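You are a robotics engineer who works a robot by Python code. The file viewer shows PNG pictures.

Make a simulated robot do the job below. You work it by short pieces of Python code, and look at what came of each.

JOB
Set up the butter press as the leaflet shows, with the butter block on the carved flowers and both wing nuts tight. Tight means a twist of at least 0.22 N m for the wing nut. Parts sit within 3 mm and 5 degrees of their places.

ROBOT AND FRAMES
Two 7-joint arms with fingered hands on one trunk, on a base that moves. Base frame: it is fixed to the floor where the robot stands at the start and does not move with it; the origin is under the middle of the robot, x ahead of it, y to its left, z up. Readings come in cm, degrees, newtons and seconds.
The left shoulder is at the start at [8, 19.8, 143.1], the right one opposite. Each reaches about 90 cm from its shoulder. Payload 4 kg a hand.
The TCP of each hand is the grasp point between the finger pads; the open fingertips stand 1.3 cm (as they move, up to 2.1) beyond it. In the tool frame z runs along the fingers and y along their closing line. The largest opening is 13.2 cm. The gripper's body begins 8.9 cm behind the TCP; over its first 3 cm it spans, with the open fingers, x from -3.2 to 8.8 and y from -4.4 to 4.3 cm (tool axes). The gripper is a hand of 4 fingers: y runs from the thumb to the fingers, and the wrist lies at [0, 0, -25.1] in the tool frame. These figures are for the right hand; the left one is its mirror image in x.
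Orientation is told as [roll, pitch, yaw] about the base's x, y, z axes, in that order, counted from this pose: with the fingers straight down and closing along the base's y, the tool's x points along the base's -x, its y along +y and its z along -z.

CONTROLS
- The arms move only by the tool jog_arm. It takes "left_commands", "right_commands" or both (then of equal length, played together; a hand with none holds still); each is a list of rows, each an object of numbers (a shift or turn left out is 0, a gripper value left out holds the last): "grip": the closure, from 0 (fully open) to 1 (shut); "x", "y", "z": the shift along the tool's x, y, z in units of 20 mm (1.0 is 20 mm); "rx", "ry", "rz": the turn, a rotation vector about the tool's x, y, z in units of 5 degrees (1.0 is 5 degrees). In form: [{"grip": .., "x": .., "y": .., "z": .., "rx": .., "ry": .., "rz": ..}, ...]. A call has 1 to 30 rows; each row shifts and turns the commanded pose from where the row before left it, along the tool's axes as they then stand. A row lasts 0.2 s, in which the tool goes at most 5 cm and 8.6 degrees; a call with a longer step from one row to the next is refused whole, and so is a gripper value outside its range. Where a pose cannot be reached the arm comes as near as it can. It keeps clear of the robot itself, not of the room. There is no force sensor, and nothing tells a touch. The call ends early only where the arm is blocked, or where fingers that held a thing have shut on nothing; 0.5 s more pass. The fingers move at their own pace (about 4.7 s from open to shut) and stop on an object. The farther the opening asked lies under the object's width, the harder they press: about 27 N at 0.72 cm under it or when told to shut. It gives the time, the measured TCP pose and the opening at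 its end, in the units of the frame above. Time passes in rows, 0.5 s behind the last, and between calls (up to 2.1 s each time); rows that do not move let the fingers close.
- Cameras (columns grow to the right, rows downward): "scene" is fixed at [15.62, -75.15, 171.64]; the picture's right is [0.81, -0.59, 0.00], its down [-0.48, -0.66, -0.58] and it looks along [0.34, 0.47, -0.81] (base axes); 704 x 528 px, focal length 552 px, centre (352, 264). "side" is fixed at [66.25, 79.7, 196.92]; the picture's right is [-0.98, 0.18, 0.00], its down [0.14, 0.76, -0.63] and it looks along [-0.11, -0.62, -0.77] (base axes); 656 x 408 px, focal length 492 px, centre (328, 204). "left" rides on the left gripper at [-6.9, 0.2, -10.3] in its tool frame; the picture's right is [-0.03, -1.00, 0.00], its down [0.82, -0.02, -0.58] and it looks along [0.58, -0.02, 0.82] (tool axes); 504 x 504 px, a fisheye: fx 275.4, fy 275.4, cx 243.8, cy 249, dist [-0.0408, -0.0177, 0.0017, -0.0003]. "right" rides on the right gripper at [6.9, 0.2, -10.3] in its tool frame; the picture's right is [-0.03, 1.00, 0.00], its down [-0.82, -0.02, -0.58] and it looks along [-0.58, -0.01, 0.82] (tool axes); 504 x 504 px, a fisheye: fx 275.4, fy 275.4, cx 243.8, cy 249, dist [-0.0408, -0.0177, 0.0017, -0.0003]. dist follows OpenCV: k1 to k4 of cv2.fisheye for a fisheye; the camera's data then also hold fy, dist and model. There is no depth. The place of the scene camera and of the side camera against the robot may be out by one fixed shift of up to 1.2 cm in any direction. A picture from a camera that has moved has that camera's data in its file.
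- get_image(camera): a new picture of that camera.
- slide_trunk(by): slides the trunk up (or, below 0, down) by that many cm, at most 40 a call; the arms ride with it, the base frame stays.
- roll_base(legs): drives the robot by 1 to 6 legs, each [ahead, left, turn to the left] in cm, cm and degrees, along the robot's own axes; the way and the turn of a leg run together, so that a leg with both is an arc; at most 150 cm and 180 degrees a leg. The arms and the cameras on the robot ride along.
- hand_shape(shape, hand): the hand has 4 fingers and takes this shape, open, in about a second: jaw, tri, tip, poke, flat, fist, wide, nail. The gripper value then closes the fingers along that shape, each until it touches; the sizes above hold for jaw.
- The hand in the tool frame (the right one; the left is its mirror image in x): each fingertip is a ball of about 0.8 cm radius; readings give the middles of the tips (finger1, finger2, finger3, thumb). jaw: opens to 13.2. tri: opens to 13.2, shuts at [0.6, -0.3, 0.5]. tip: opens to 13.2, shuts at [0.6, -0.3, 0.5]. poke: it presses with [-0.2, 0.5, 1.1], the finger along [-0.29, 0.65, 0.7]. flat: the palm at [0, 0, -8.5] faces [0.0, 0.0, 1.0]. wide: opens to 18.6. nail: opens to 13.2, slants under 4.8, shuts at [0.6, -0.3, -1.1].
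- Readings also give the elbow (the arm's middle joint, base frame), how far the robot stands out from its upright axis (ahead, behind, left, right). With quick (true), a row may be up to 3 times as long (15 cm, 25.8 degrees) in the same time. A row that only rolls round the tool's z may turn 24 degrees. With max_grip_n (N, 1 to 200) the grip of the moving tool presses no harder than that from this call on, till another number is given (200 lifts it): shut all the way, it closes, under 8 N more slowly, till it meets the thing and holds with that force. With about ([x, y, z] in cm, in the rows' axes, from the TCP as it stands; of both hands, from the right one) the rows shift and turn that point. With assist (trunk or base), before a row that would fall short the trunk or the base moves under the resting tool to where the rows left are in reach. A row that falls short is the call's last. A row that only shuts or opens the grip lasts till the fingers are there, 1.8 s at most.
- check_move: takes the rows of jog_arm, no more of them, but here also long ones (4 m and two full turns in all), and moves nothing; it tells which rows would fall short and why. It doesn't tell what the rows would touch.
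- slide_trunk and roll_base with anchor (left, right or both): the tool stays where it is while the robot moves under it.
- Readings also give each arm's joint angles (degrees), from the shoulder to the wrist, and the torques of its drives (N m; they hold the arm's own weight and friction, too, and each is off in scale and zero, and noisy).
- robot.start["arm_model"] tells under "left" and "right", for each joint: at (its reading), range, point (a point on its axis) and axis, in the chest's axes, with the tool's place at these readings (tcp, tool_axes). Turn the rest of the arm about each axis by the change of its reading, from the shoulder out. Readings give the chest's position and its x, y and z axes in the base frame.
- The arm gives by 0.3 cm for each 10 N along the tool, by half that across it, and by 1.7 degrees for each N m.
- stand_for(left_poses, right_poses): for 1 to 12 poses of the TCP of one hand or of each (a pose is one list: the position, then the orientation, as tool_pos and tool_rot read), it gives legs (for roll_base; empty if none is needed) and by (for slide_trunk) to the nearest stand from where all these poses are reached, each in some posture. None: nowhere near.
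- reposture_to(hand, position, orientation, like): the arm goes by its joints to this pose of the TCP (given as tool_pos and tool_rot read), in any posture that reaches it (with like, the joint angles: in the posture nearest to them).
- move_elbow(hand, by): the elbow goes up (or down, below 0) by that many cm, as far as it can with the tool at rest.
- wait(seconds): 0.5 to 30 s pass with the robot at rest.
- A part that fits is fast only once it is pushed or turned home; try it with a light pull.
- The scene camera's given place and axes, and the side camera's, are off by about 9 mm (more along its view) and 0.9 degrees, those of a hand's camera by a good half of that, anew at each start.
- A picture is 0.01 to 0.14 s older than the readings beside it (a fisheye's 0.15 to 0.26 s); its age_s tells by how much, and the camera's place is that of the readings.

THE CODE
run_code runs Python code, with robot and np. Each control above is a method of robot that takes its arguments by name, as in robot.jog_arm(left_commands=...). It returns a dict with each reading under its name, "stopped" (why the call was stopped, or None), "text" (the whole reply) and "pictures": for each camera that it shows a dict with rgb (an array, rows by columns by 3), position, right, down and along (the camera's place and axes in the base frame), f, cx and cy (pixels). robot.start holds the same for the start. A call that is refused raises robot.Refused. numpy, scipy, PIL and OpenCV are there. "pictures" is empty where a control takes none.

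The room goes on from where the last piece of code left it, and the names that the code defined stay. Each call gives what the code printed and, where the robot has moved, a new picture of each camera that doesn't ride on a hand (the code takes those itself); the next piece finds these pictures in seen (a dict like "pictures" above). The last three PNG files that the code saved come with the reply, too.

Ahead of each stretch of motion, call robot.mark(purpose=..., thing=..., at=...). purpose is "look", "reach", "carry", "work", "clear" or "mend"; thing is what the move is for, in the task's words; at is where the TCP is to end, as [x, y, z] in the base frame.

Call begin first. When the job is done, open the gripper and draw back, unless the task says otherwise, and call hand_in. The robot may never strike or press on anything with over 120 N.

Request:
begin()

```text
The code runs in /workdir/runs/start0.
t: 0.0
left_tool_pos: [49.19, -8.88, 101.48]
left_tool_rot: [0.0, 0.1, 0.0]
left_gripper_width: 13.19
left_shape: jaw
left_fingertips: [[-1.85, 7.42, 0.53], [1.76, 7.44, 0.49], [1.86, -7.38, 0.48], [-1.83, -7.42, 0.48]]
left_joint angles: [-34.8, 29.9, 4.5, 81.2, 113.7, 155.2, -121.5]
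left_joint torques: [0.08, 15.33, 11.28, 6.59, -0.09, 0.22, -0.2]
left_elbow: [24.94, 7.88, 116.76]
right_tool_pos: [27.95, -42.51, 104.53]
right_tool_rot: [0.1, 0.1, 0.0]
right_gripper_width: 13.18
right_shape: jaw
right_fingertips: [[1.84, 7.31, 0.52], [-1.81, 7.39, 0.53], [-1.77, -7.33, 0.47], [1.78, -7.44, 0.54]]
right_joint angles: [48.7, -40.8, 75.1, 83.8, 105.8, 163.9, -32.9]
right_joint torques: [0.14, 3.43, 10.76, 4.8, 0.03, 0.04, 0.16]
right_elbow: [9.01, -20.69, 118.44]
trunk travel left (down, up): [-84.0, 0.0]
robot x, y, heading: [-0.08, 0.13, 0.1]
stands out: [58.6, 27.5, 29.0, 50.8]
chest position: [0.25, -0.14, 142.99]
chest axes: [[1.0, 0.0, -0.0017], [0.0, 1.0, 0.0012], [0.0017, -0.0012, 1.0]]
at 0 s; pictures: scene, side
```

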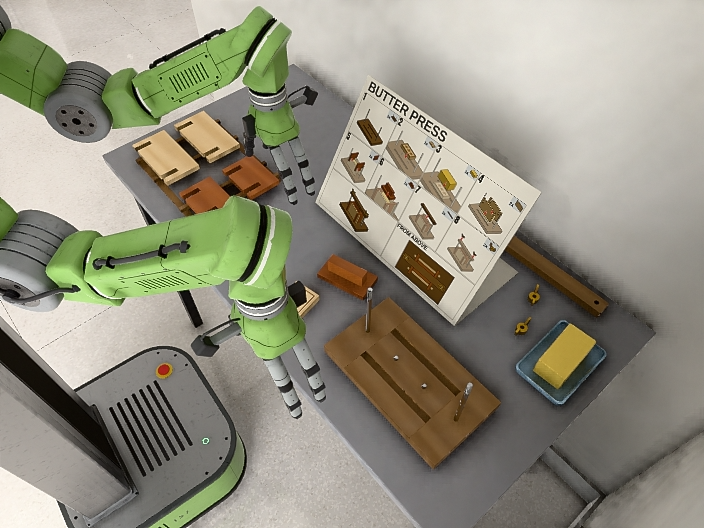

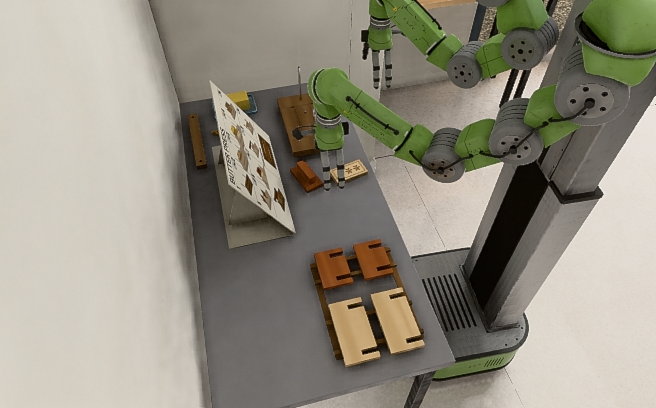

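```python
from PIL import Image
import cv2, json
print(robot.start.keys())
print(robot.start['arm_model'])
P={}
for c in ['scene','side','left','right']:
    r=robot.get_image(camera=c)
    p=r['pictures'][c]; P[c]=p
    print(c,{k:v for k,v in p.items() if k!='rgb'})
    Image.fromarray(p['rgb']).save(f'{c}0.png')
def crop(p,box,s,name):
    im=Image.fromarray(p['rgb'] if isinstance(p,dict) else p).crop(box)
    im=im.resize((int(im.width*s),int(im.height*s)),Image.LANCZOS); im.save(name); return im
crop(P['scene'],(305,65,555,335),5,'leaf.png')
crop(P['left'],(0,0,504,504),2,'l.png')
crop(P['right'],(0,0,504,504),2,'r.png')
```

```text
dict_keys(['stopped', 'text', 't', 'left_tool_pos', 'left_tool_rot', 'left_gripper_width', 'left_shape', 'left_fingertips', 'left_joint angles', 'left_joint torques', 'left_elbow', 'right_tool_pos', 'right_tool_rot', 'right_gripper_width', 'right_shape', 'right_fingertips', 'right_joint angles', 'right_joint torques', 'right_elbow', 'trunk travel left (down, up)', 'robot x, y, heading', 'stands out', 'chest position', 'chest axes', 'pictures', 'arm_model'])
{'left': {'at': [-34.78, 29.87, 4.46, 81.22, 113.7, 155.22, -121.51], 'range': [[-107.0, 107.0], [-66.0, 124.0], [-26.0, 95.0], [2.0, 147.0], [-164.0, 164.0], [-164.0, 164.0], [-172.0, 172.0]], 'point': [[7.74, 19.94, 10.01], [7.76, 19.93, 0.0], [14.65, 15.14, -14.54], [24.89, 8.03, -26.36], [33.4, 2.12, -25.37], [48.76, -8.55, -16.39], [48.78, -8.56, -23.39]], 'axis': [[-0.0017, 0.0012, 1.0], [-0.5705, -0.8213, 0.0001], [-0.5705, -0.8213, 0.0001], [-0.5705, -0.8213, 0.0001], [-0.7403, 0.5142, -0.4332], [-0.4538, 0.739, 0.498], [-0.0024, 0.0015, 1.0]], 'slides': [False, False, False, False, False, False, False], 'tcp': [48.82, -8.59, -41.52], 'tool_axes': [[-1.0, -0.0001, -0.0024], [-0.0001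, 1.0, -0.0015], [0.0024, -0.0015, -1.0]]}, 'right': {'at': [48.71, -40.77, 75.09, 83.76, 105.82, 163.86, -32.9], 'range': [[-107.0, 107.0], [-66.0, 124.0], [-26.0, 95.0], [2.0, 147.0], [-164.0, 164.0], [-164.0, 164.0], [-172.0, 172.0]], 'point': [[7.74, -19.56, 10.06], [7.76, -19.58, 0.05], [0.54, -11.35, -12.69], [8.78, -20.72, -24.5], [15.58, -28.46, -23.06], [27.64, -42.2, -13.26], [27.66, -42.22, -20.26]], 'axis': [[0.0017, -0.0012, -1.0], [-0.7513, -0.6599, -0.0005], [-0.7513, -0.6599, -0.0005], [-0.7513, -0.6599, -0.0005], [0.5814, -0.6623, 0.4726], [0.7282, -0.4711, -0.4977], [0.0021, -0.0019, -1.0]], 'slides': [False, False, False, False, False, False, False], 'tcp': [27.69, -42.25, -38.39], 'tool_axes': [[-1.0, -0.0002, -0.0021], [-0.0002, 1.0, -0.0019], [0.0021, -0.0019, -1.0]]}}
scene {'position': array([ 15.62, -75.15, 171.64]), 'right': array([ 0.8078, -0.5895,  0.    ]), 'down': array([-0.4792, -0.6567, -0.5823]), 'along': array([ 0.3433,  0.4704, -0.8129]), 'f': 552.1, 'cx': 352.0, 'cy': 264.0, 'age_s': 0.097}
side {'position': array([ 66.25,  79.7 , 196.92]), 'right': array([-0.9835,  0.1807,  0.    ]), 'down': array([ 0.1396,  0.7599, -0.6349]), 'along': array([-0.1147, -0.6245, -0.7726]), 'f': 492.5, 'cx': 328.0, 'cy': 204.0, 'age_s': 0.081}
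left {'position': array([ 56.13,  -8.73, 111.77]), 'right': array([ 0.0263, -0.9997, -0.0016]), 'down': array([-0.8161, -0.0224,  0.5775]), 'along': array([-0.5773, -0.0139, -0.8164]), 'f': 275.4, 'cx': 243.8, 'cy': 249.0, 'fy': 275.4, 'dist': array([-0.0408, -0.0177,  0.0017, -0.0003]), 'model': 'fisheye', 'age_s': 0.176}
right {'position': array([ 21.15, -42.45, 114.71]), 'right': array([0.0266, 0.9997, 0.0021]), 'down': array([ 0.8171, -0.0228,  0.5761]), 'along': array([ 0.5759, -0.0136, -0.8174]), 'f': 275.4, 'cx': 243.8, 'cy': 249.0, 'fy': 275.4, 'dist': array([-0.0408, -0.0177,  0.0017, -0.0003]), 'model': 'fisheye', 'age_s': 0.182}
at 0 s; pictures: leaf.png, l.png, r.png
```

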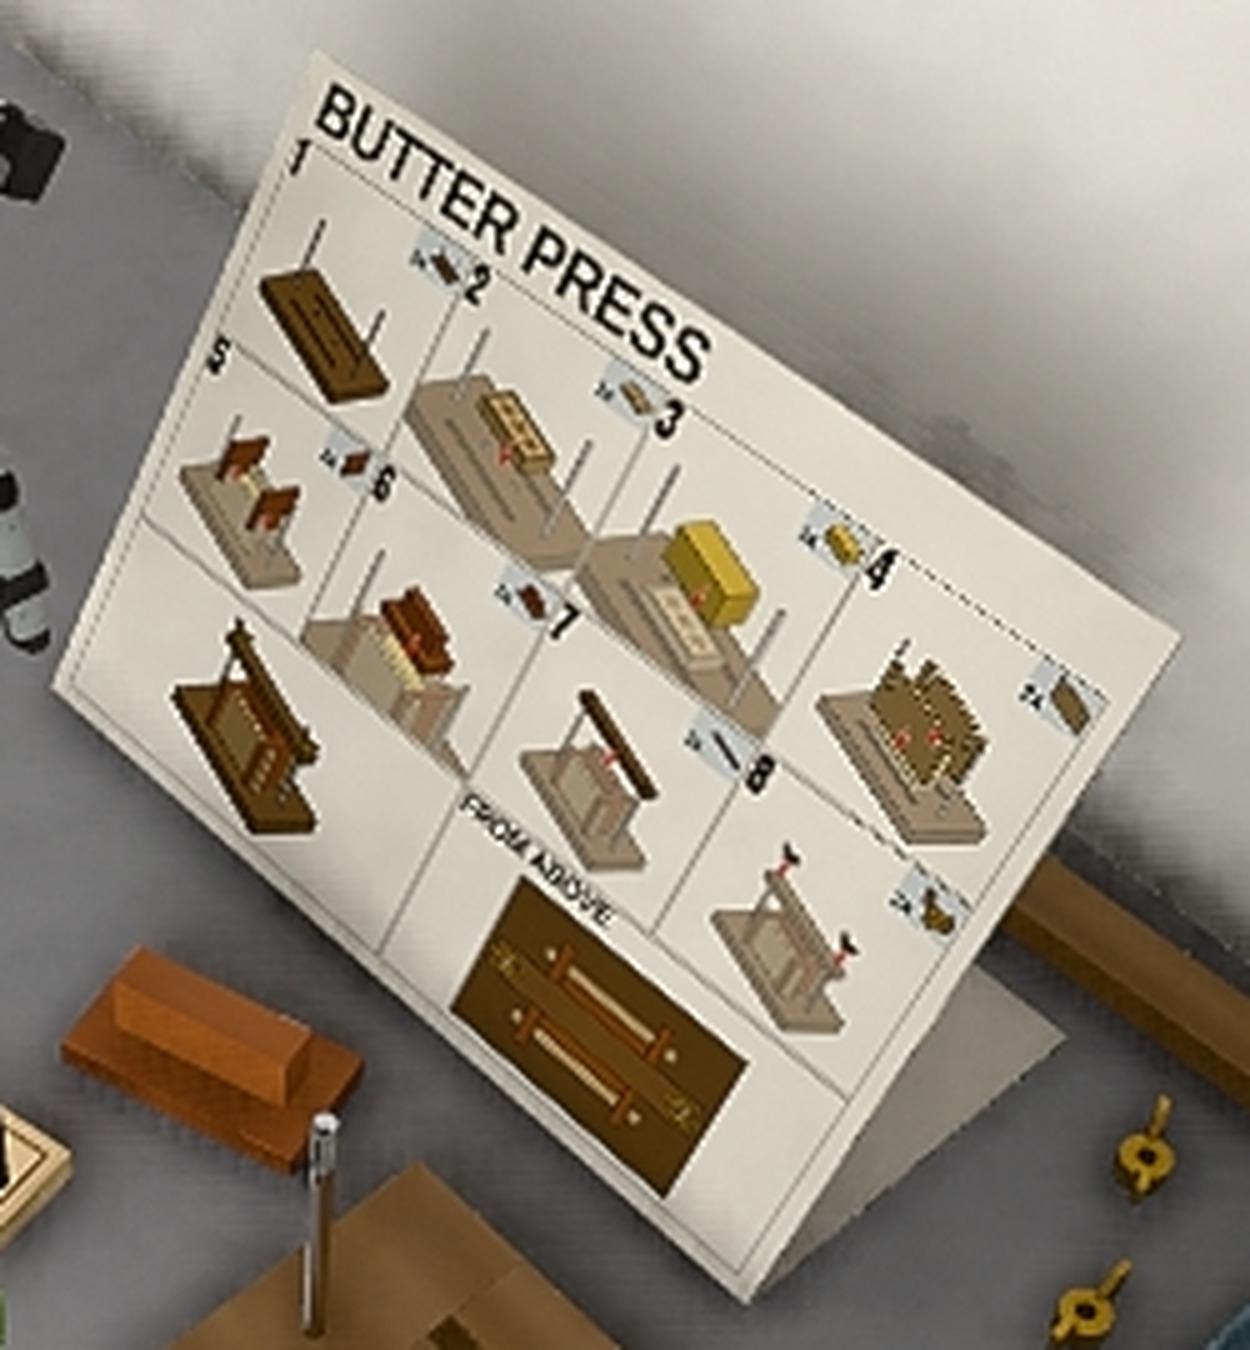

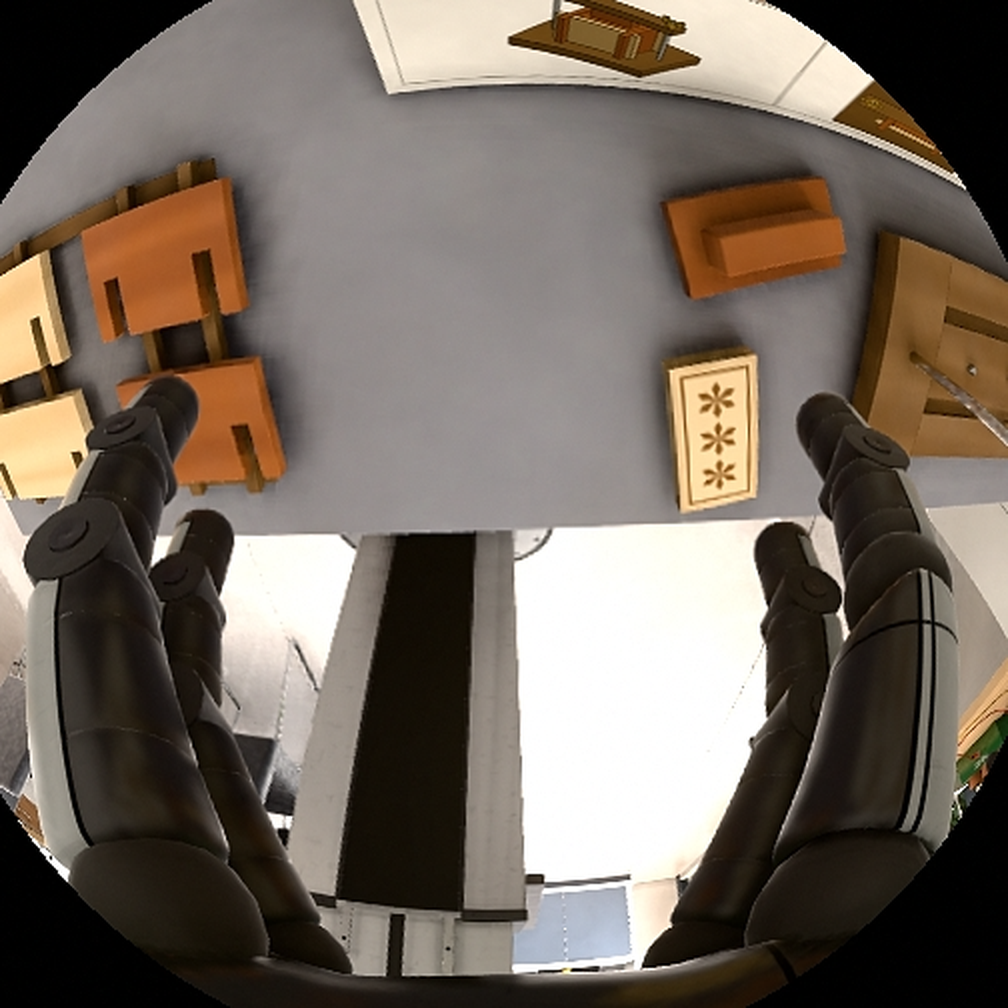

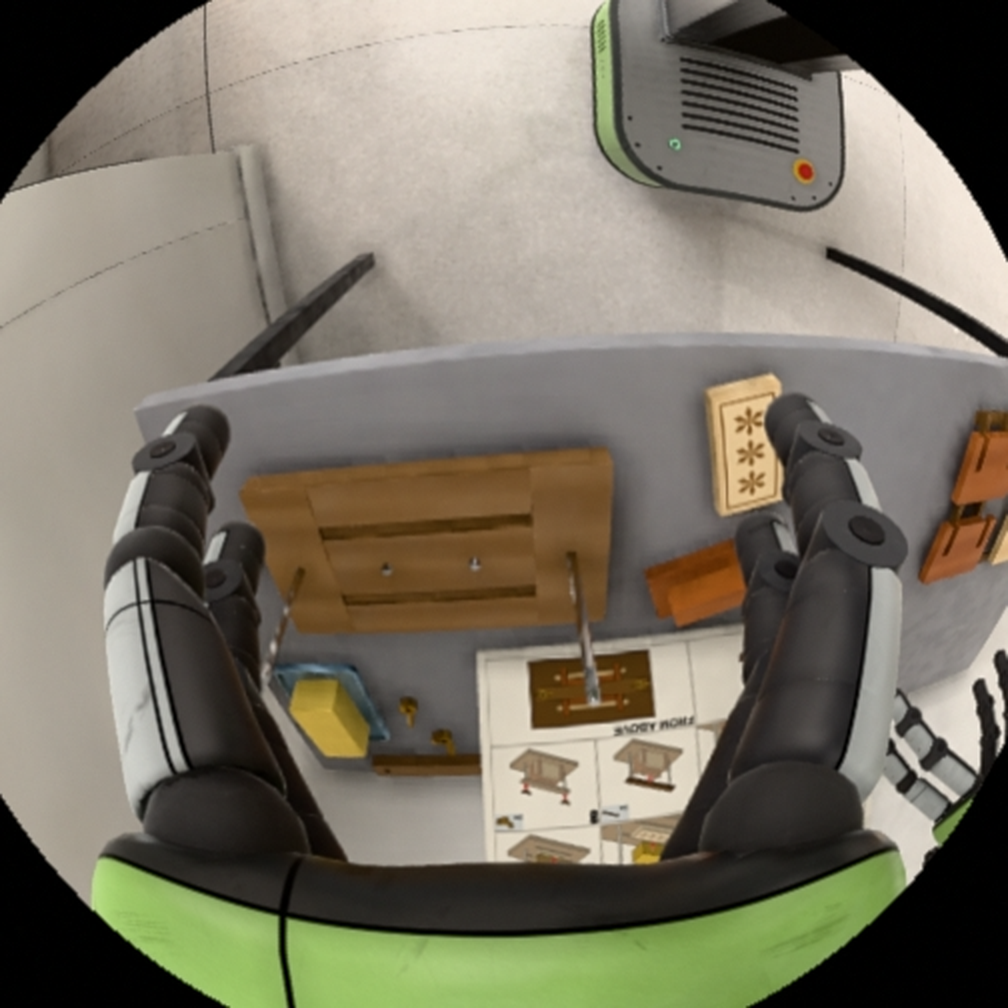

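```python
def avgimg(c,n=8):
    L=[]
    for i in range(n):
        p=robot.get_image(camera=c)['pictures'][c]; L.append(p['rgb'].astype(float))
    p=dict(p); print(c,'std',np.std(L,axis=0).mean()); p['rgb']=np.mean(L,axis=0).round().astype(np.uint8); return p
for c in P: P[c]=avgimg(c)
S0=dict(P)
src=np.float32([[318,50],[1181,635],[748,1302],[52,686]])/5+np.float32([305,65])-0.5
W,H=1500,1200
M=cv2.getPerspectiveTransform(src,np.float32([[0,0],[W,0],[W,H],[0,H]]))
Image.fromarray(cv2.warpPerspective(P['scene']['rgb'],M,(W,H),flags=cv2.INTER_CUBIC)).save('leaf.png')
crop(P['scene'],(290,220,640,480),4,'a.png')
crop(P['side'],(270,130,450,380),5,'b.png')
```

```text
scene std 0.6887509873997042
side std 0.6897168898572613
left std 3.0490262492443616
right std 4.862948065625754
at 0 s; pictures: leaf.png, a.png, b.png
```

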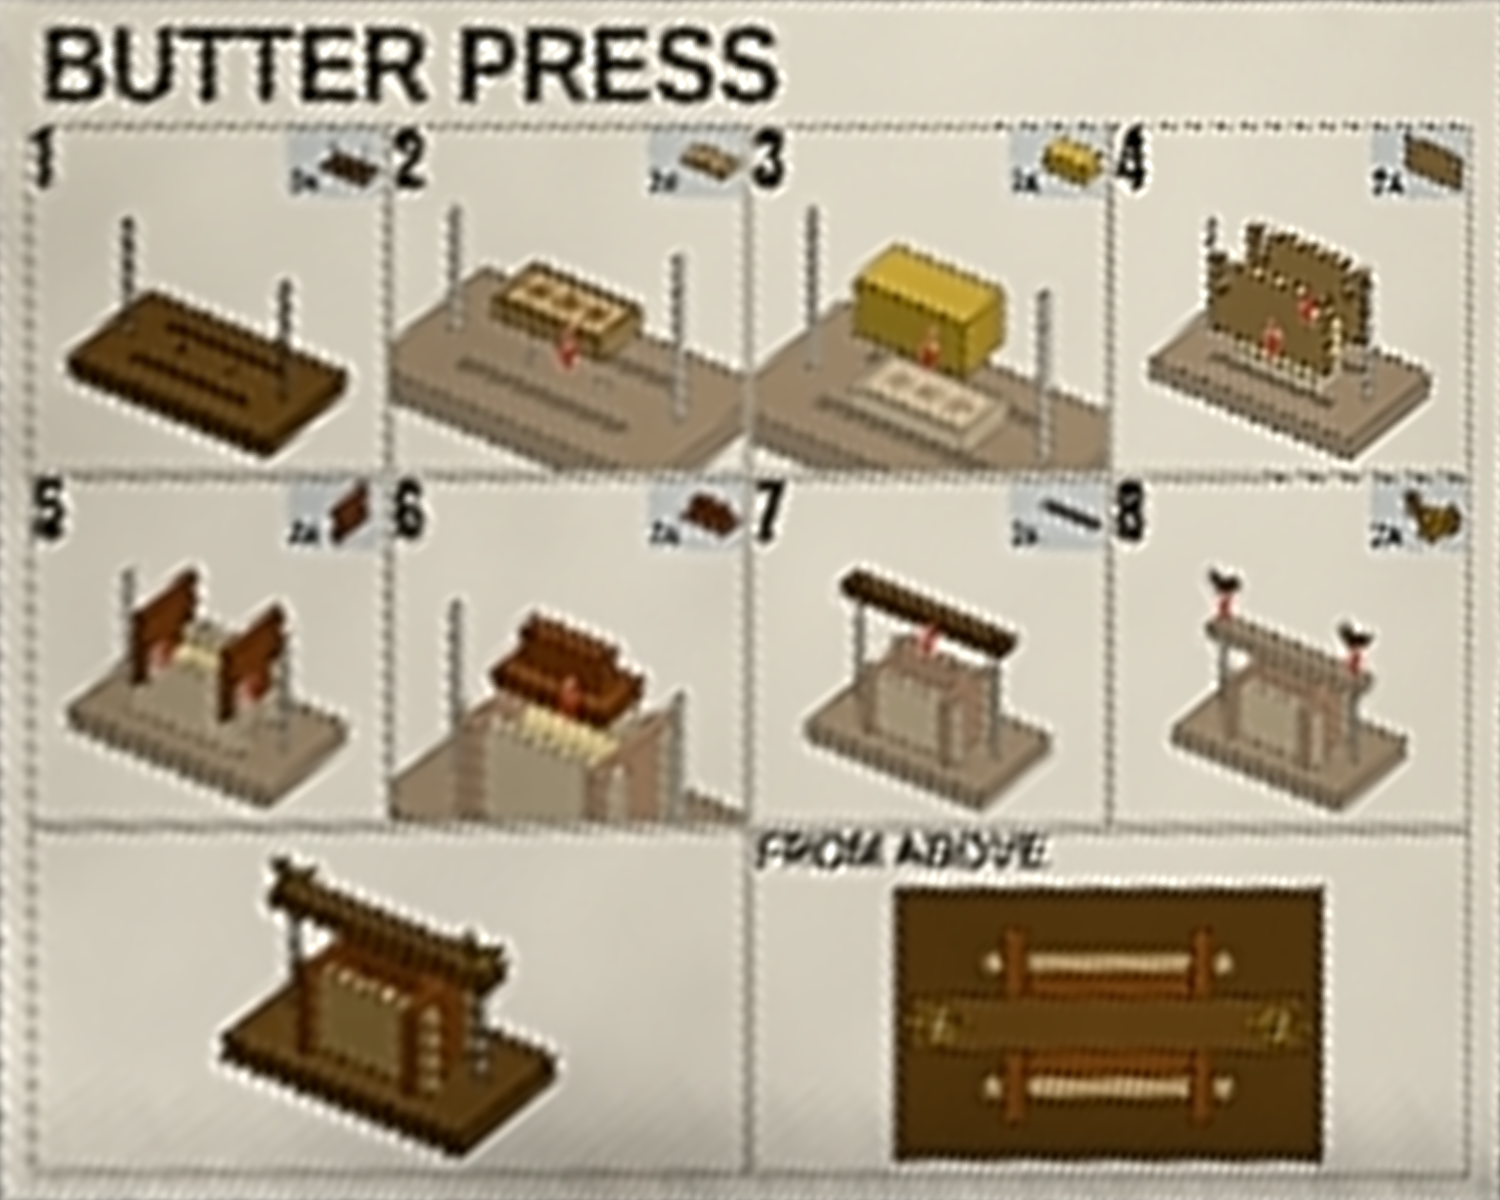

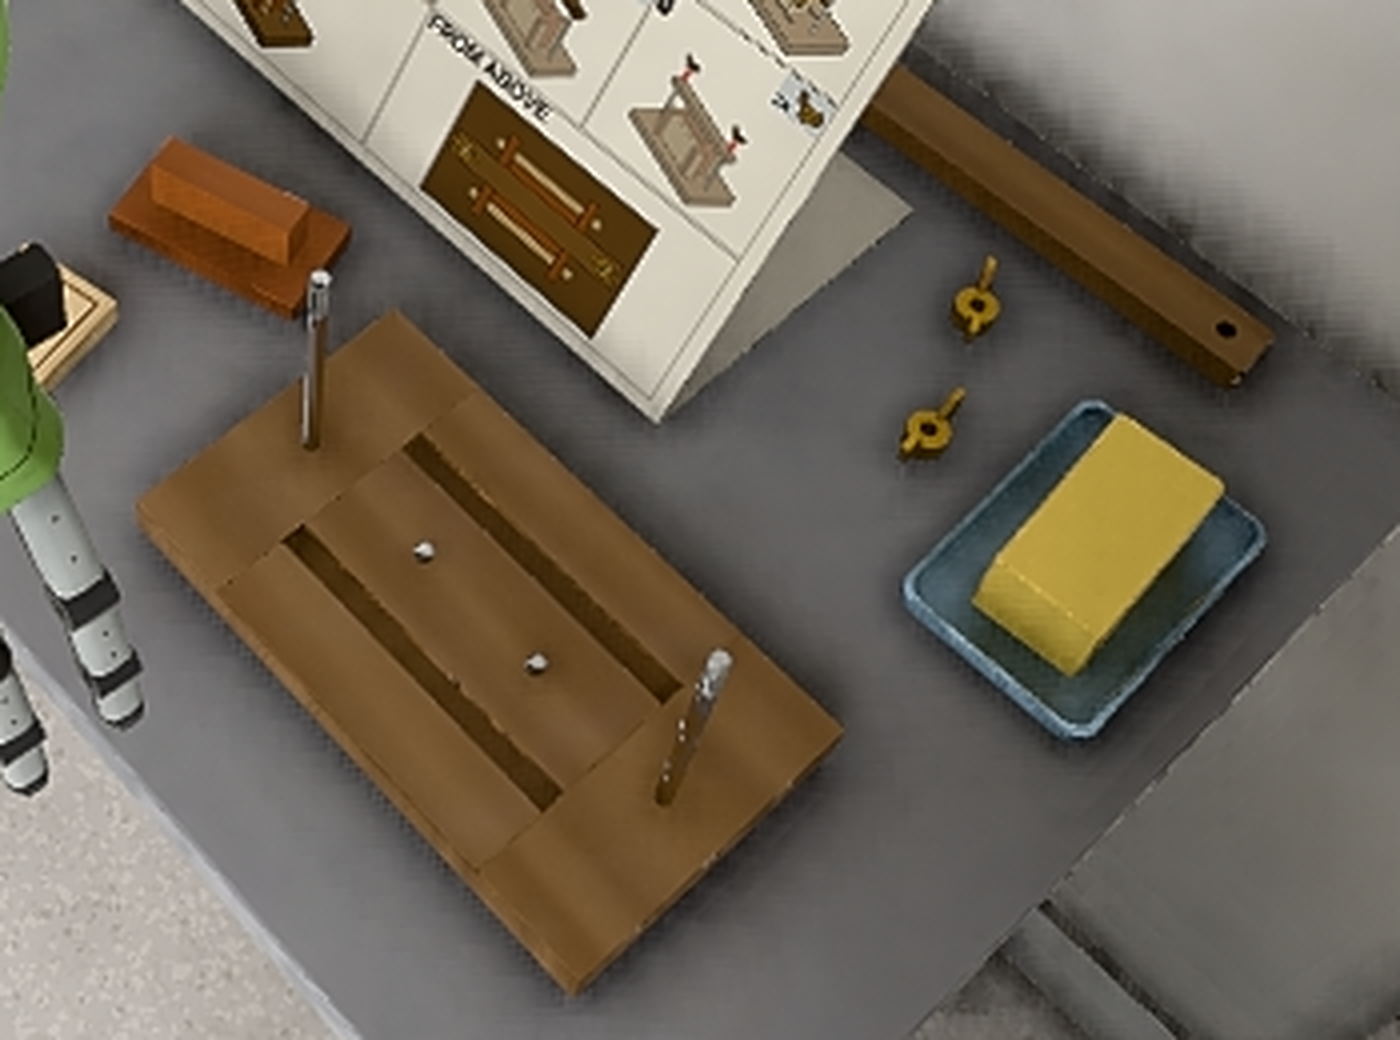

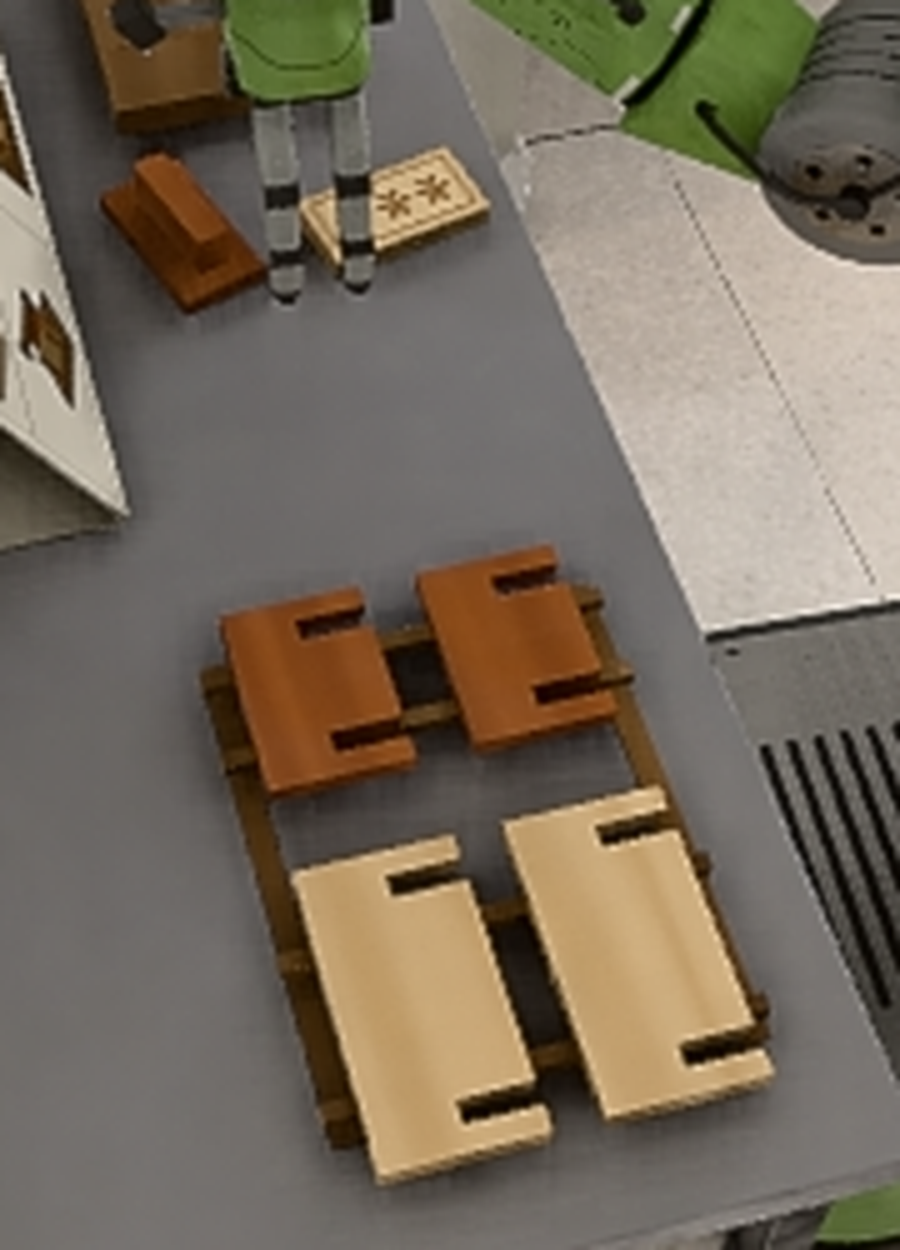

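```python
from PIL import ImageDraw
def gcrop(p,box,s,name,step=10,pts=None):
    im=Image.fromarray(p['rgb'] if isinstance(p,dict) else p).crop(box)
    im=im.resize((int(im.width*s),int(im.height*s)),Image.BICUBIC)
    d=ImageDraw.Draw(im)
    for x in range((box[0]//step+1)*step,box[2],step):
        X=(x-box[0])*s; d.line([(X,0),(X,8)],fill=(255,0,0)); d.text((X+2,8),str(x),fill=(255,0,0))
    for y in range((box[1]//step+1)*step,box[3],step):
        Y=(y-box[1])*s; d.line([(0,Y),(8,Y)],fill=(255,0,0)); d.text((10,Y-4),str(y),fill=(255,0,0))
    if pts is not None:
        for u,v in pts:
            X=(u-box[0])*s;Y=(v-box[1])*s; d.ellipse([X-2,Y-2,X+2,Y+2],fill=(0,255,0))
    im.save(name); return im
gcrop(P['scene'],(120,100,300,230),8,'a.png')
gcrop(P['side'],(170,55,380,200),7,'b.png')
gcrop(P['right'],(110,170,410,440),5,'c.png')
```

```text
at 0 s; pictures: a.png, b.png, c.png
```

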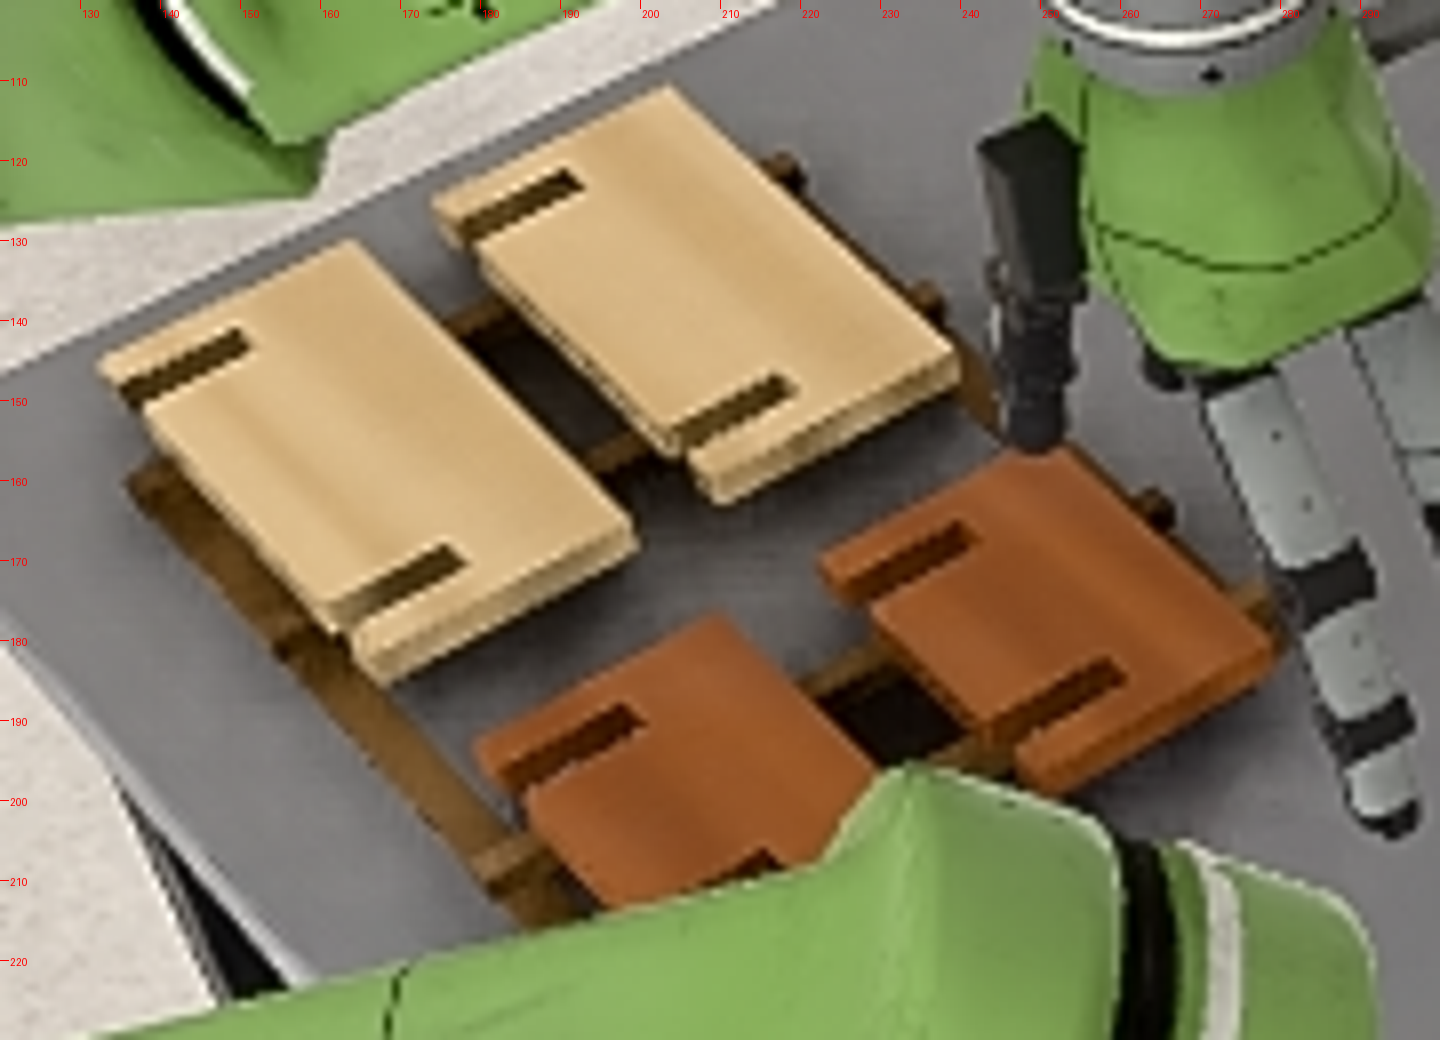

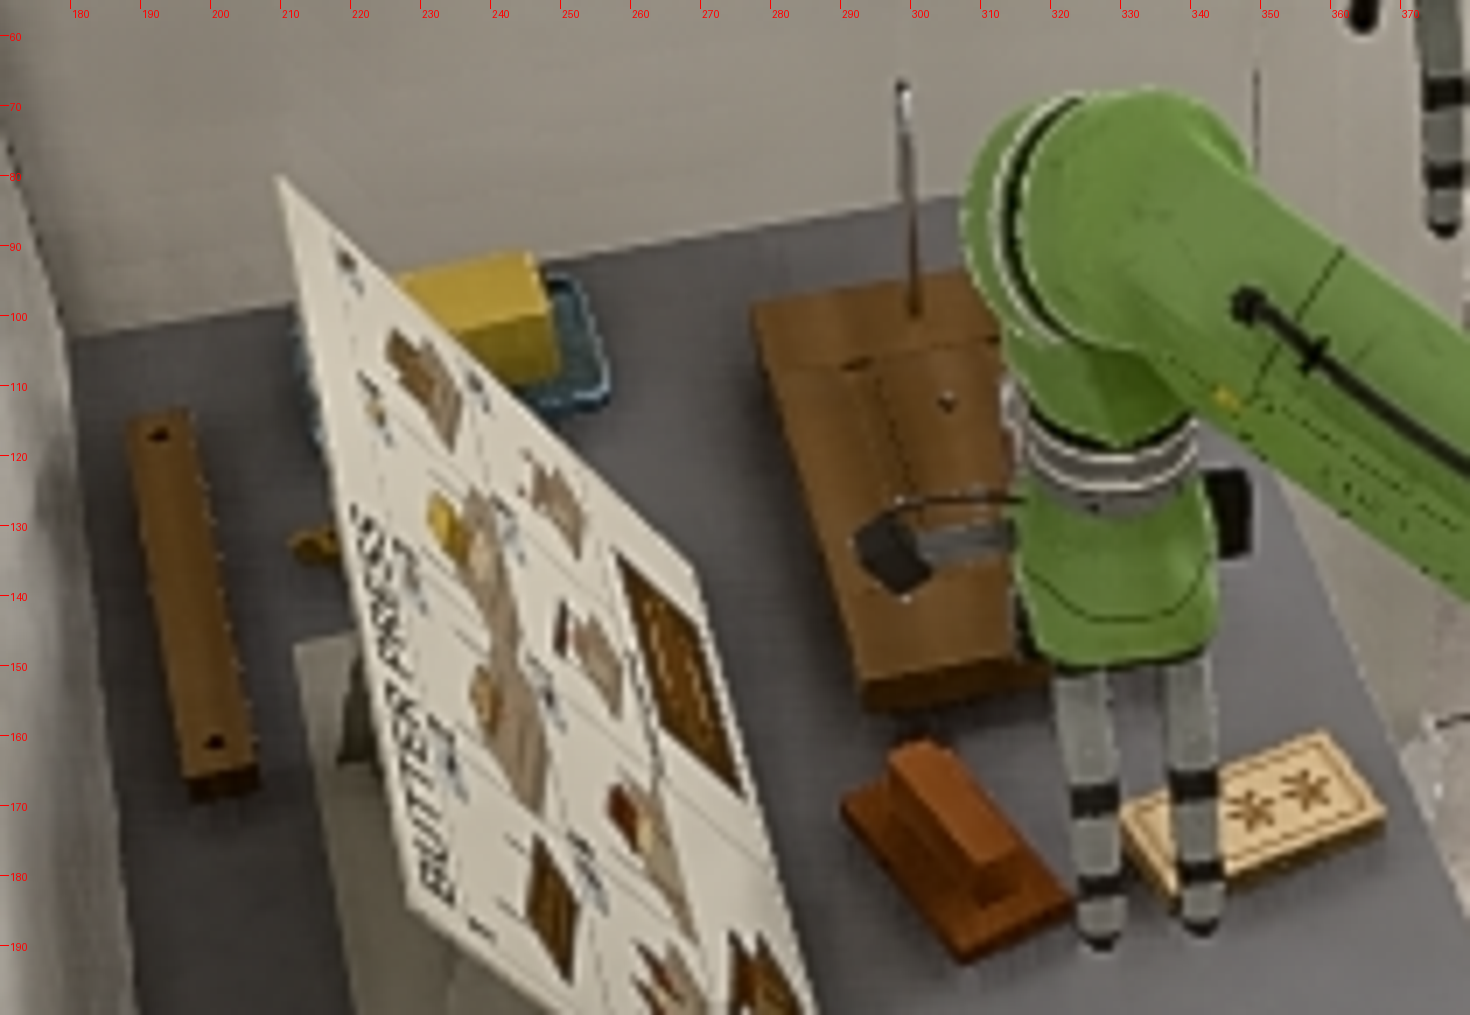

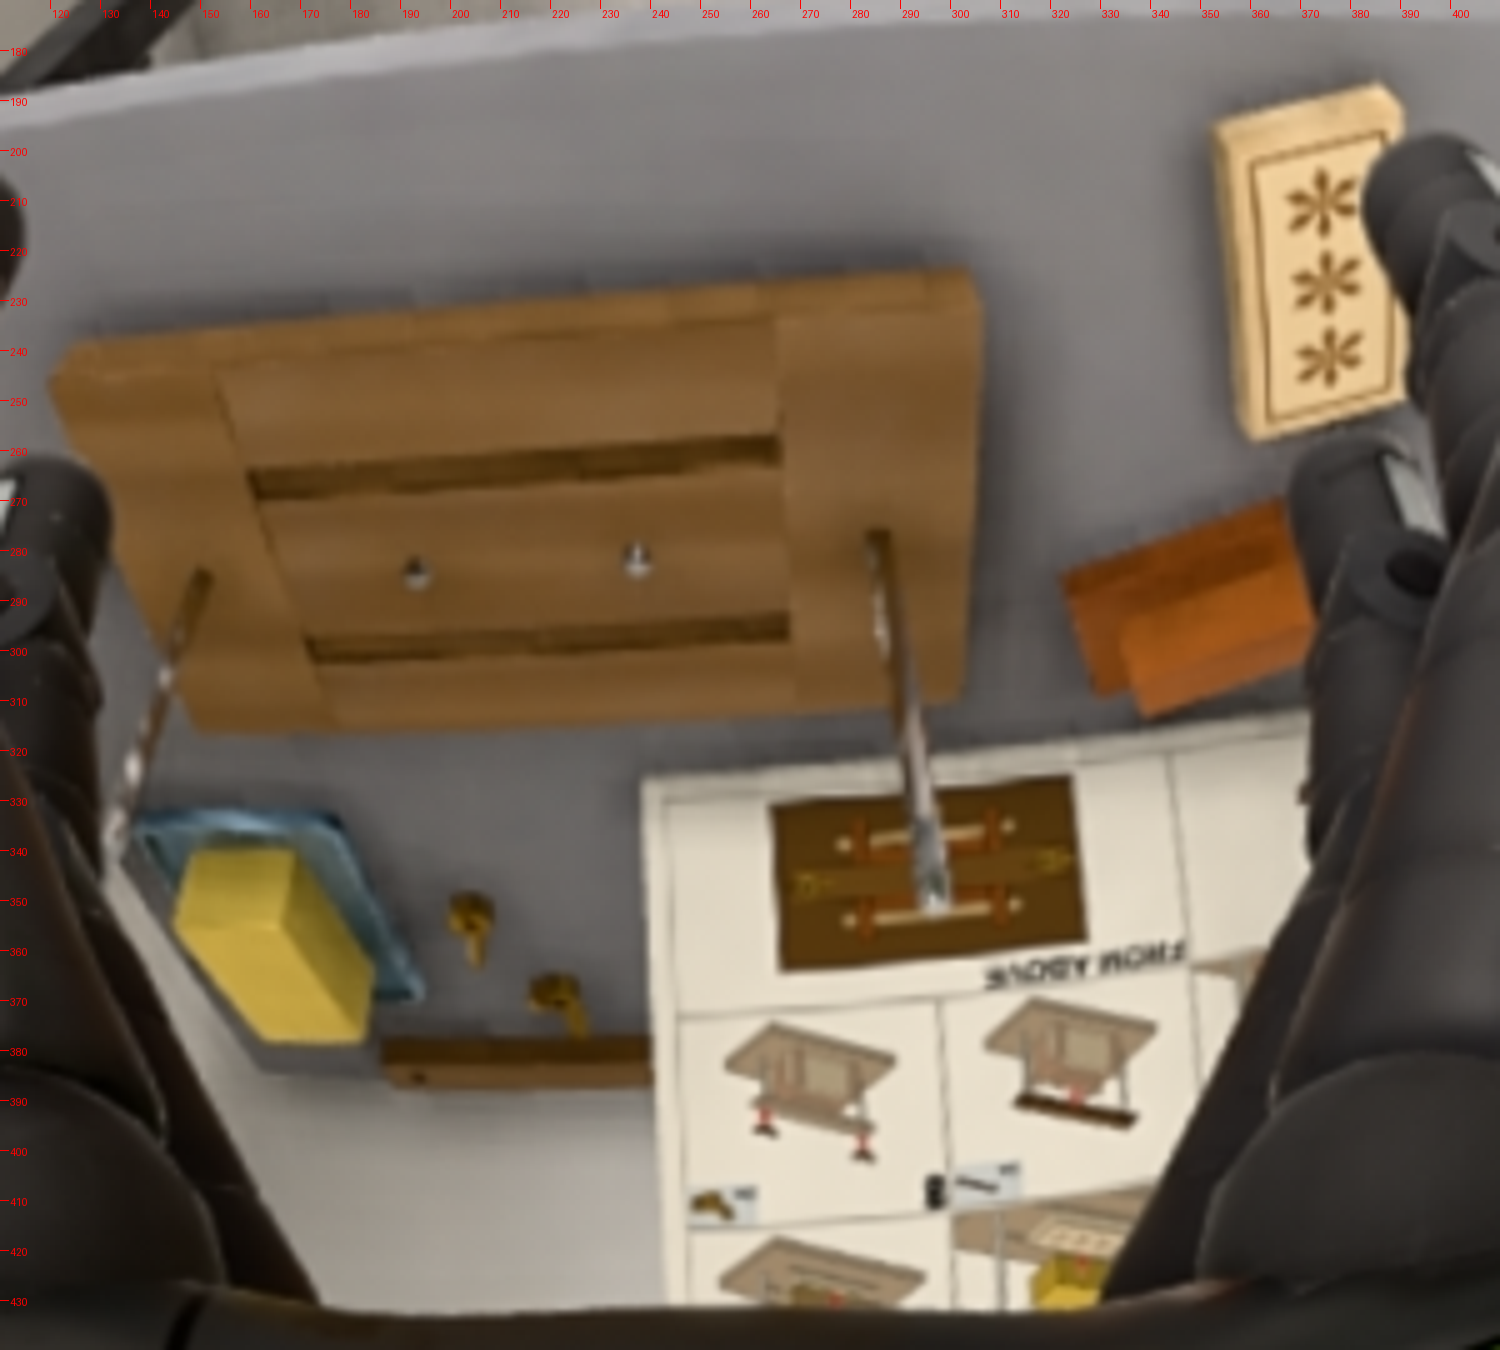

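```python
gcrop(P['left'],(310,60,504,280),6,'a.png')
gcrop(P['left'],(0,60,180,290),6,'b.png')
gcrop(P['left'],(230,0,400,60),8,'c.png')
```

```text
at 0 s; pictures: a.png, b.png, c.png
```

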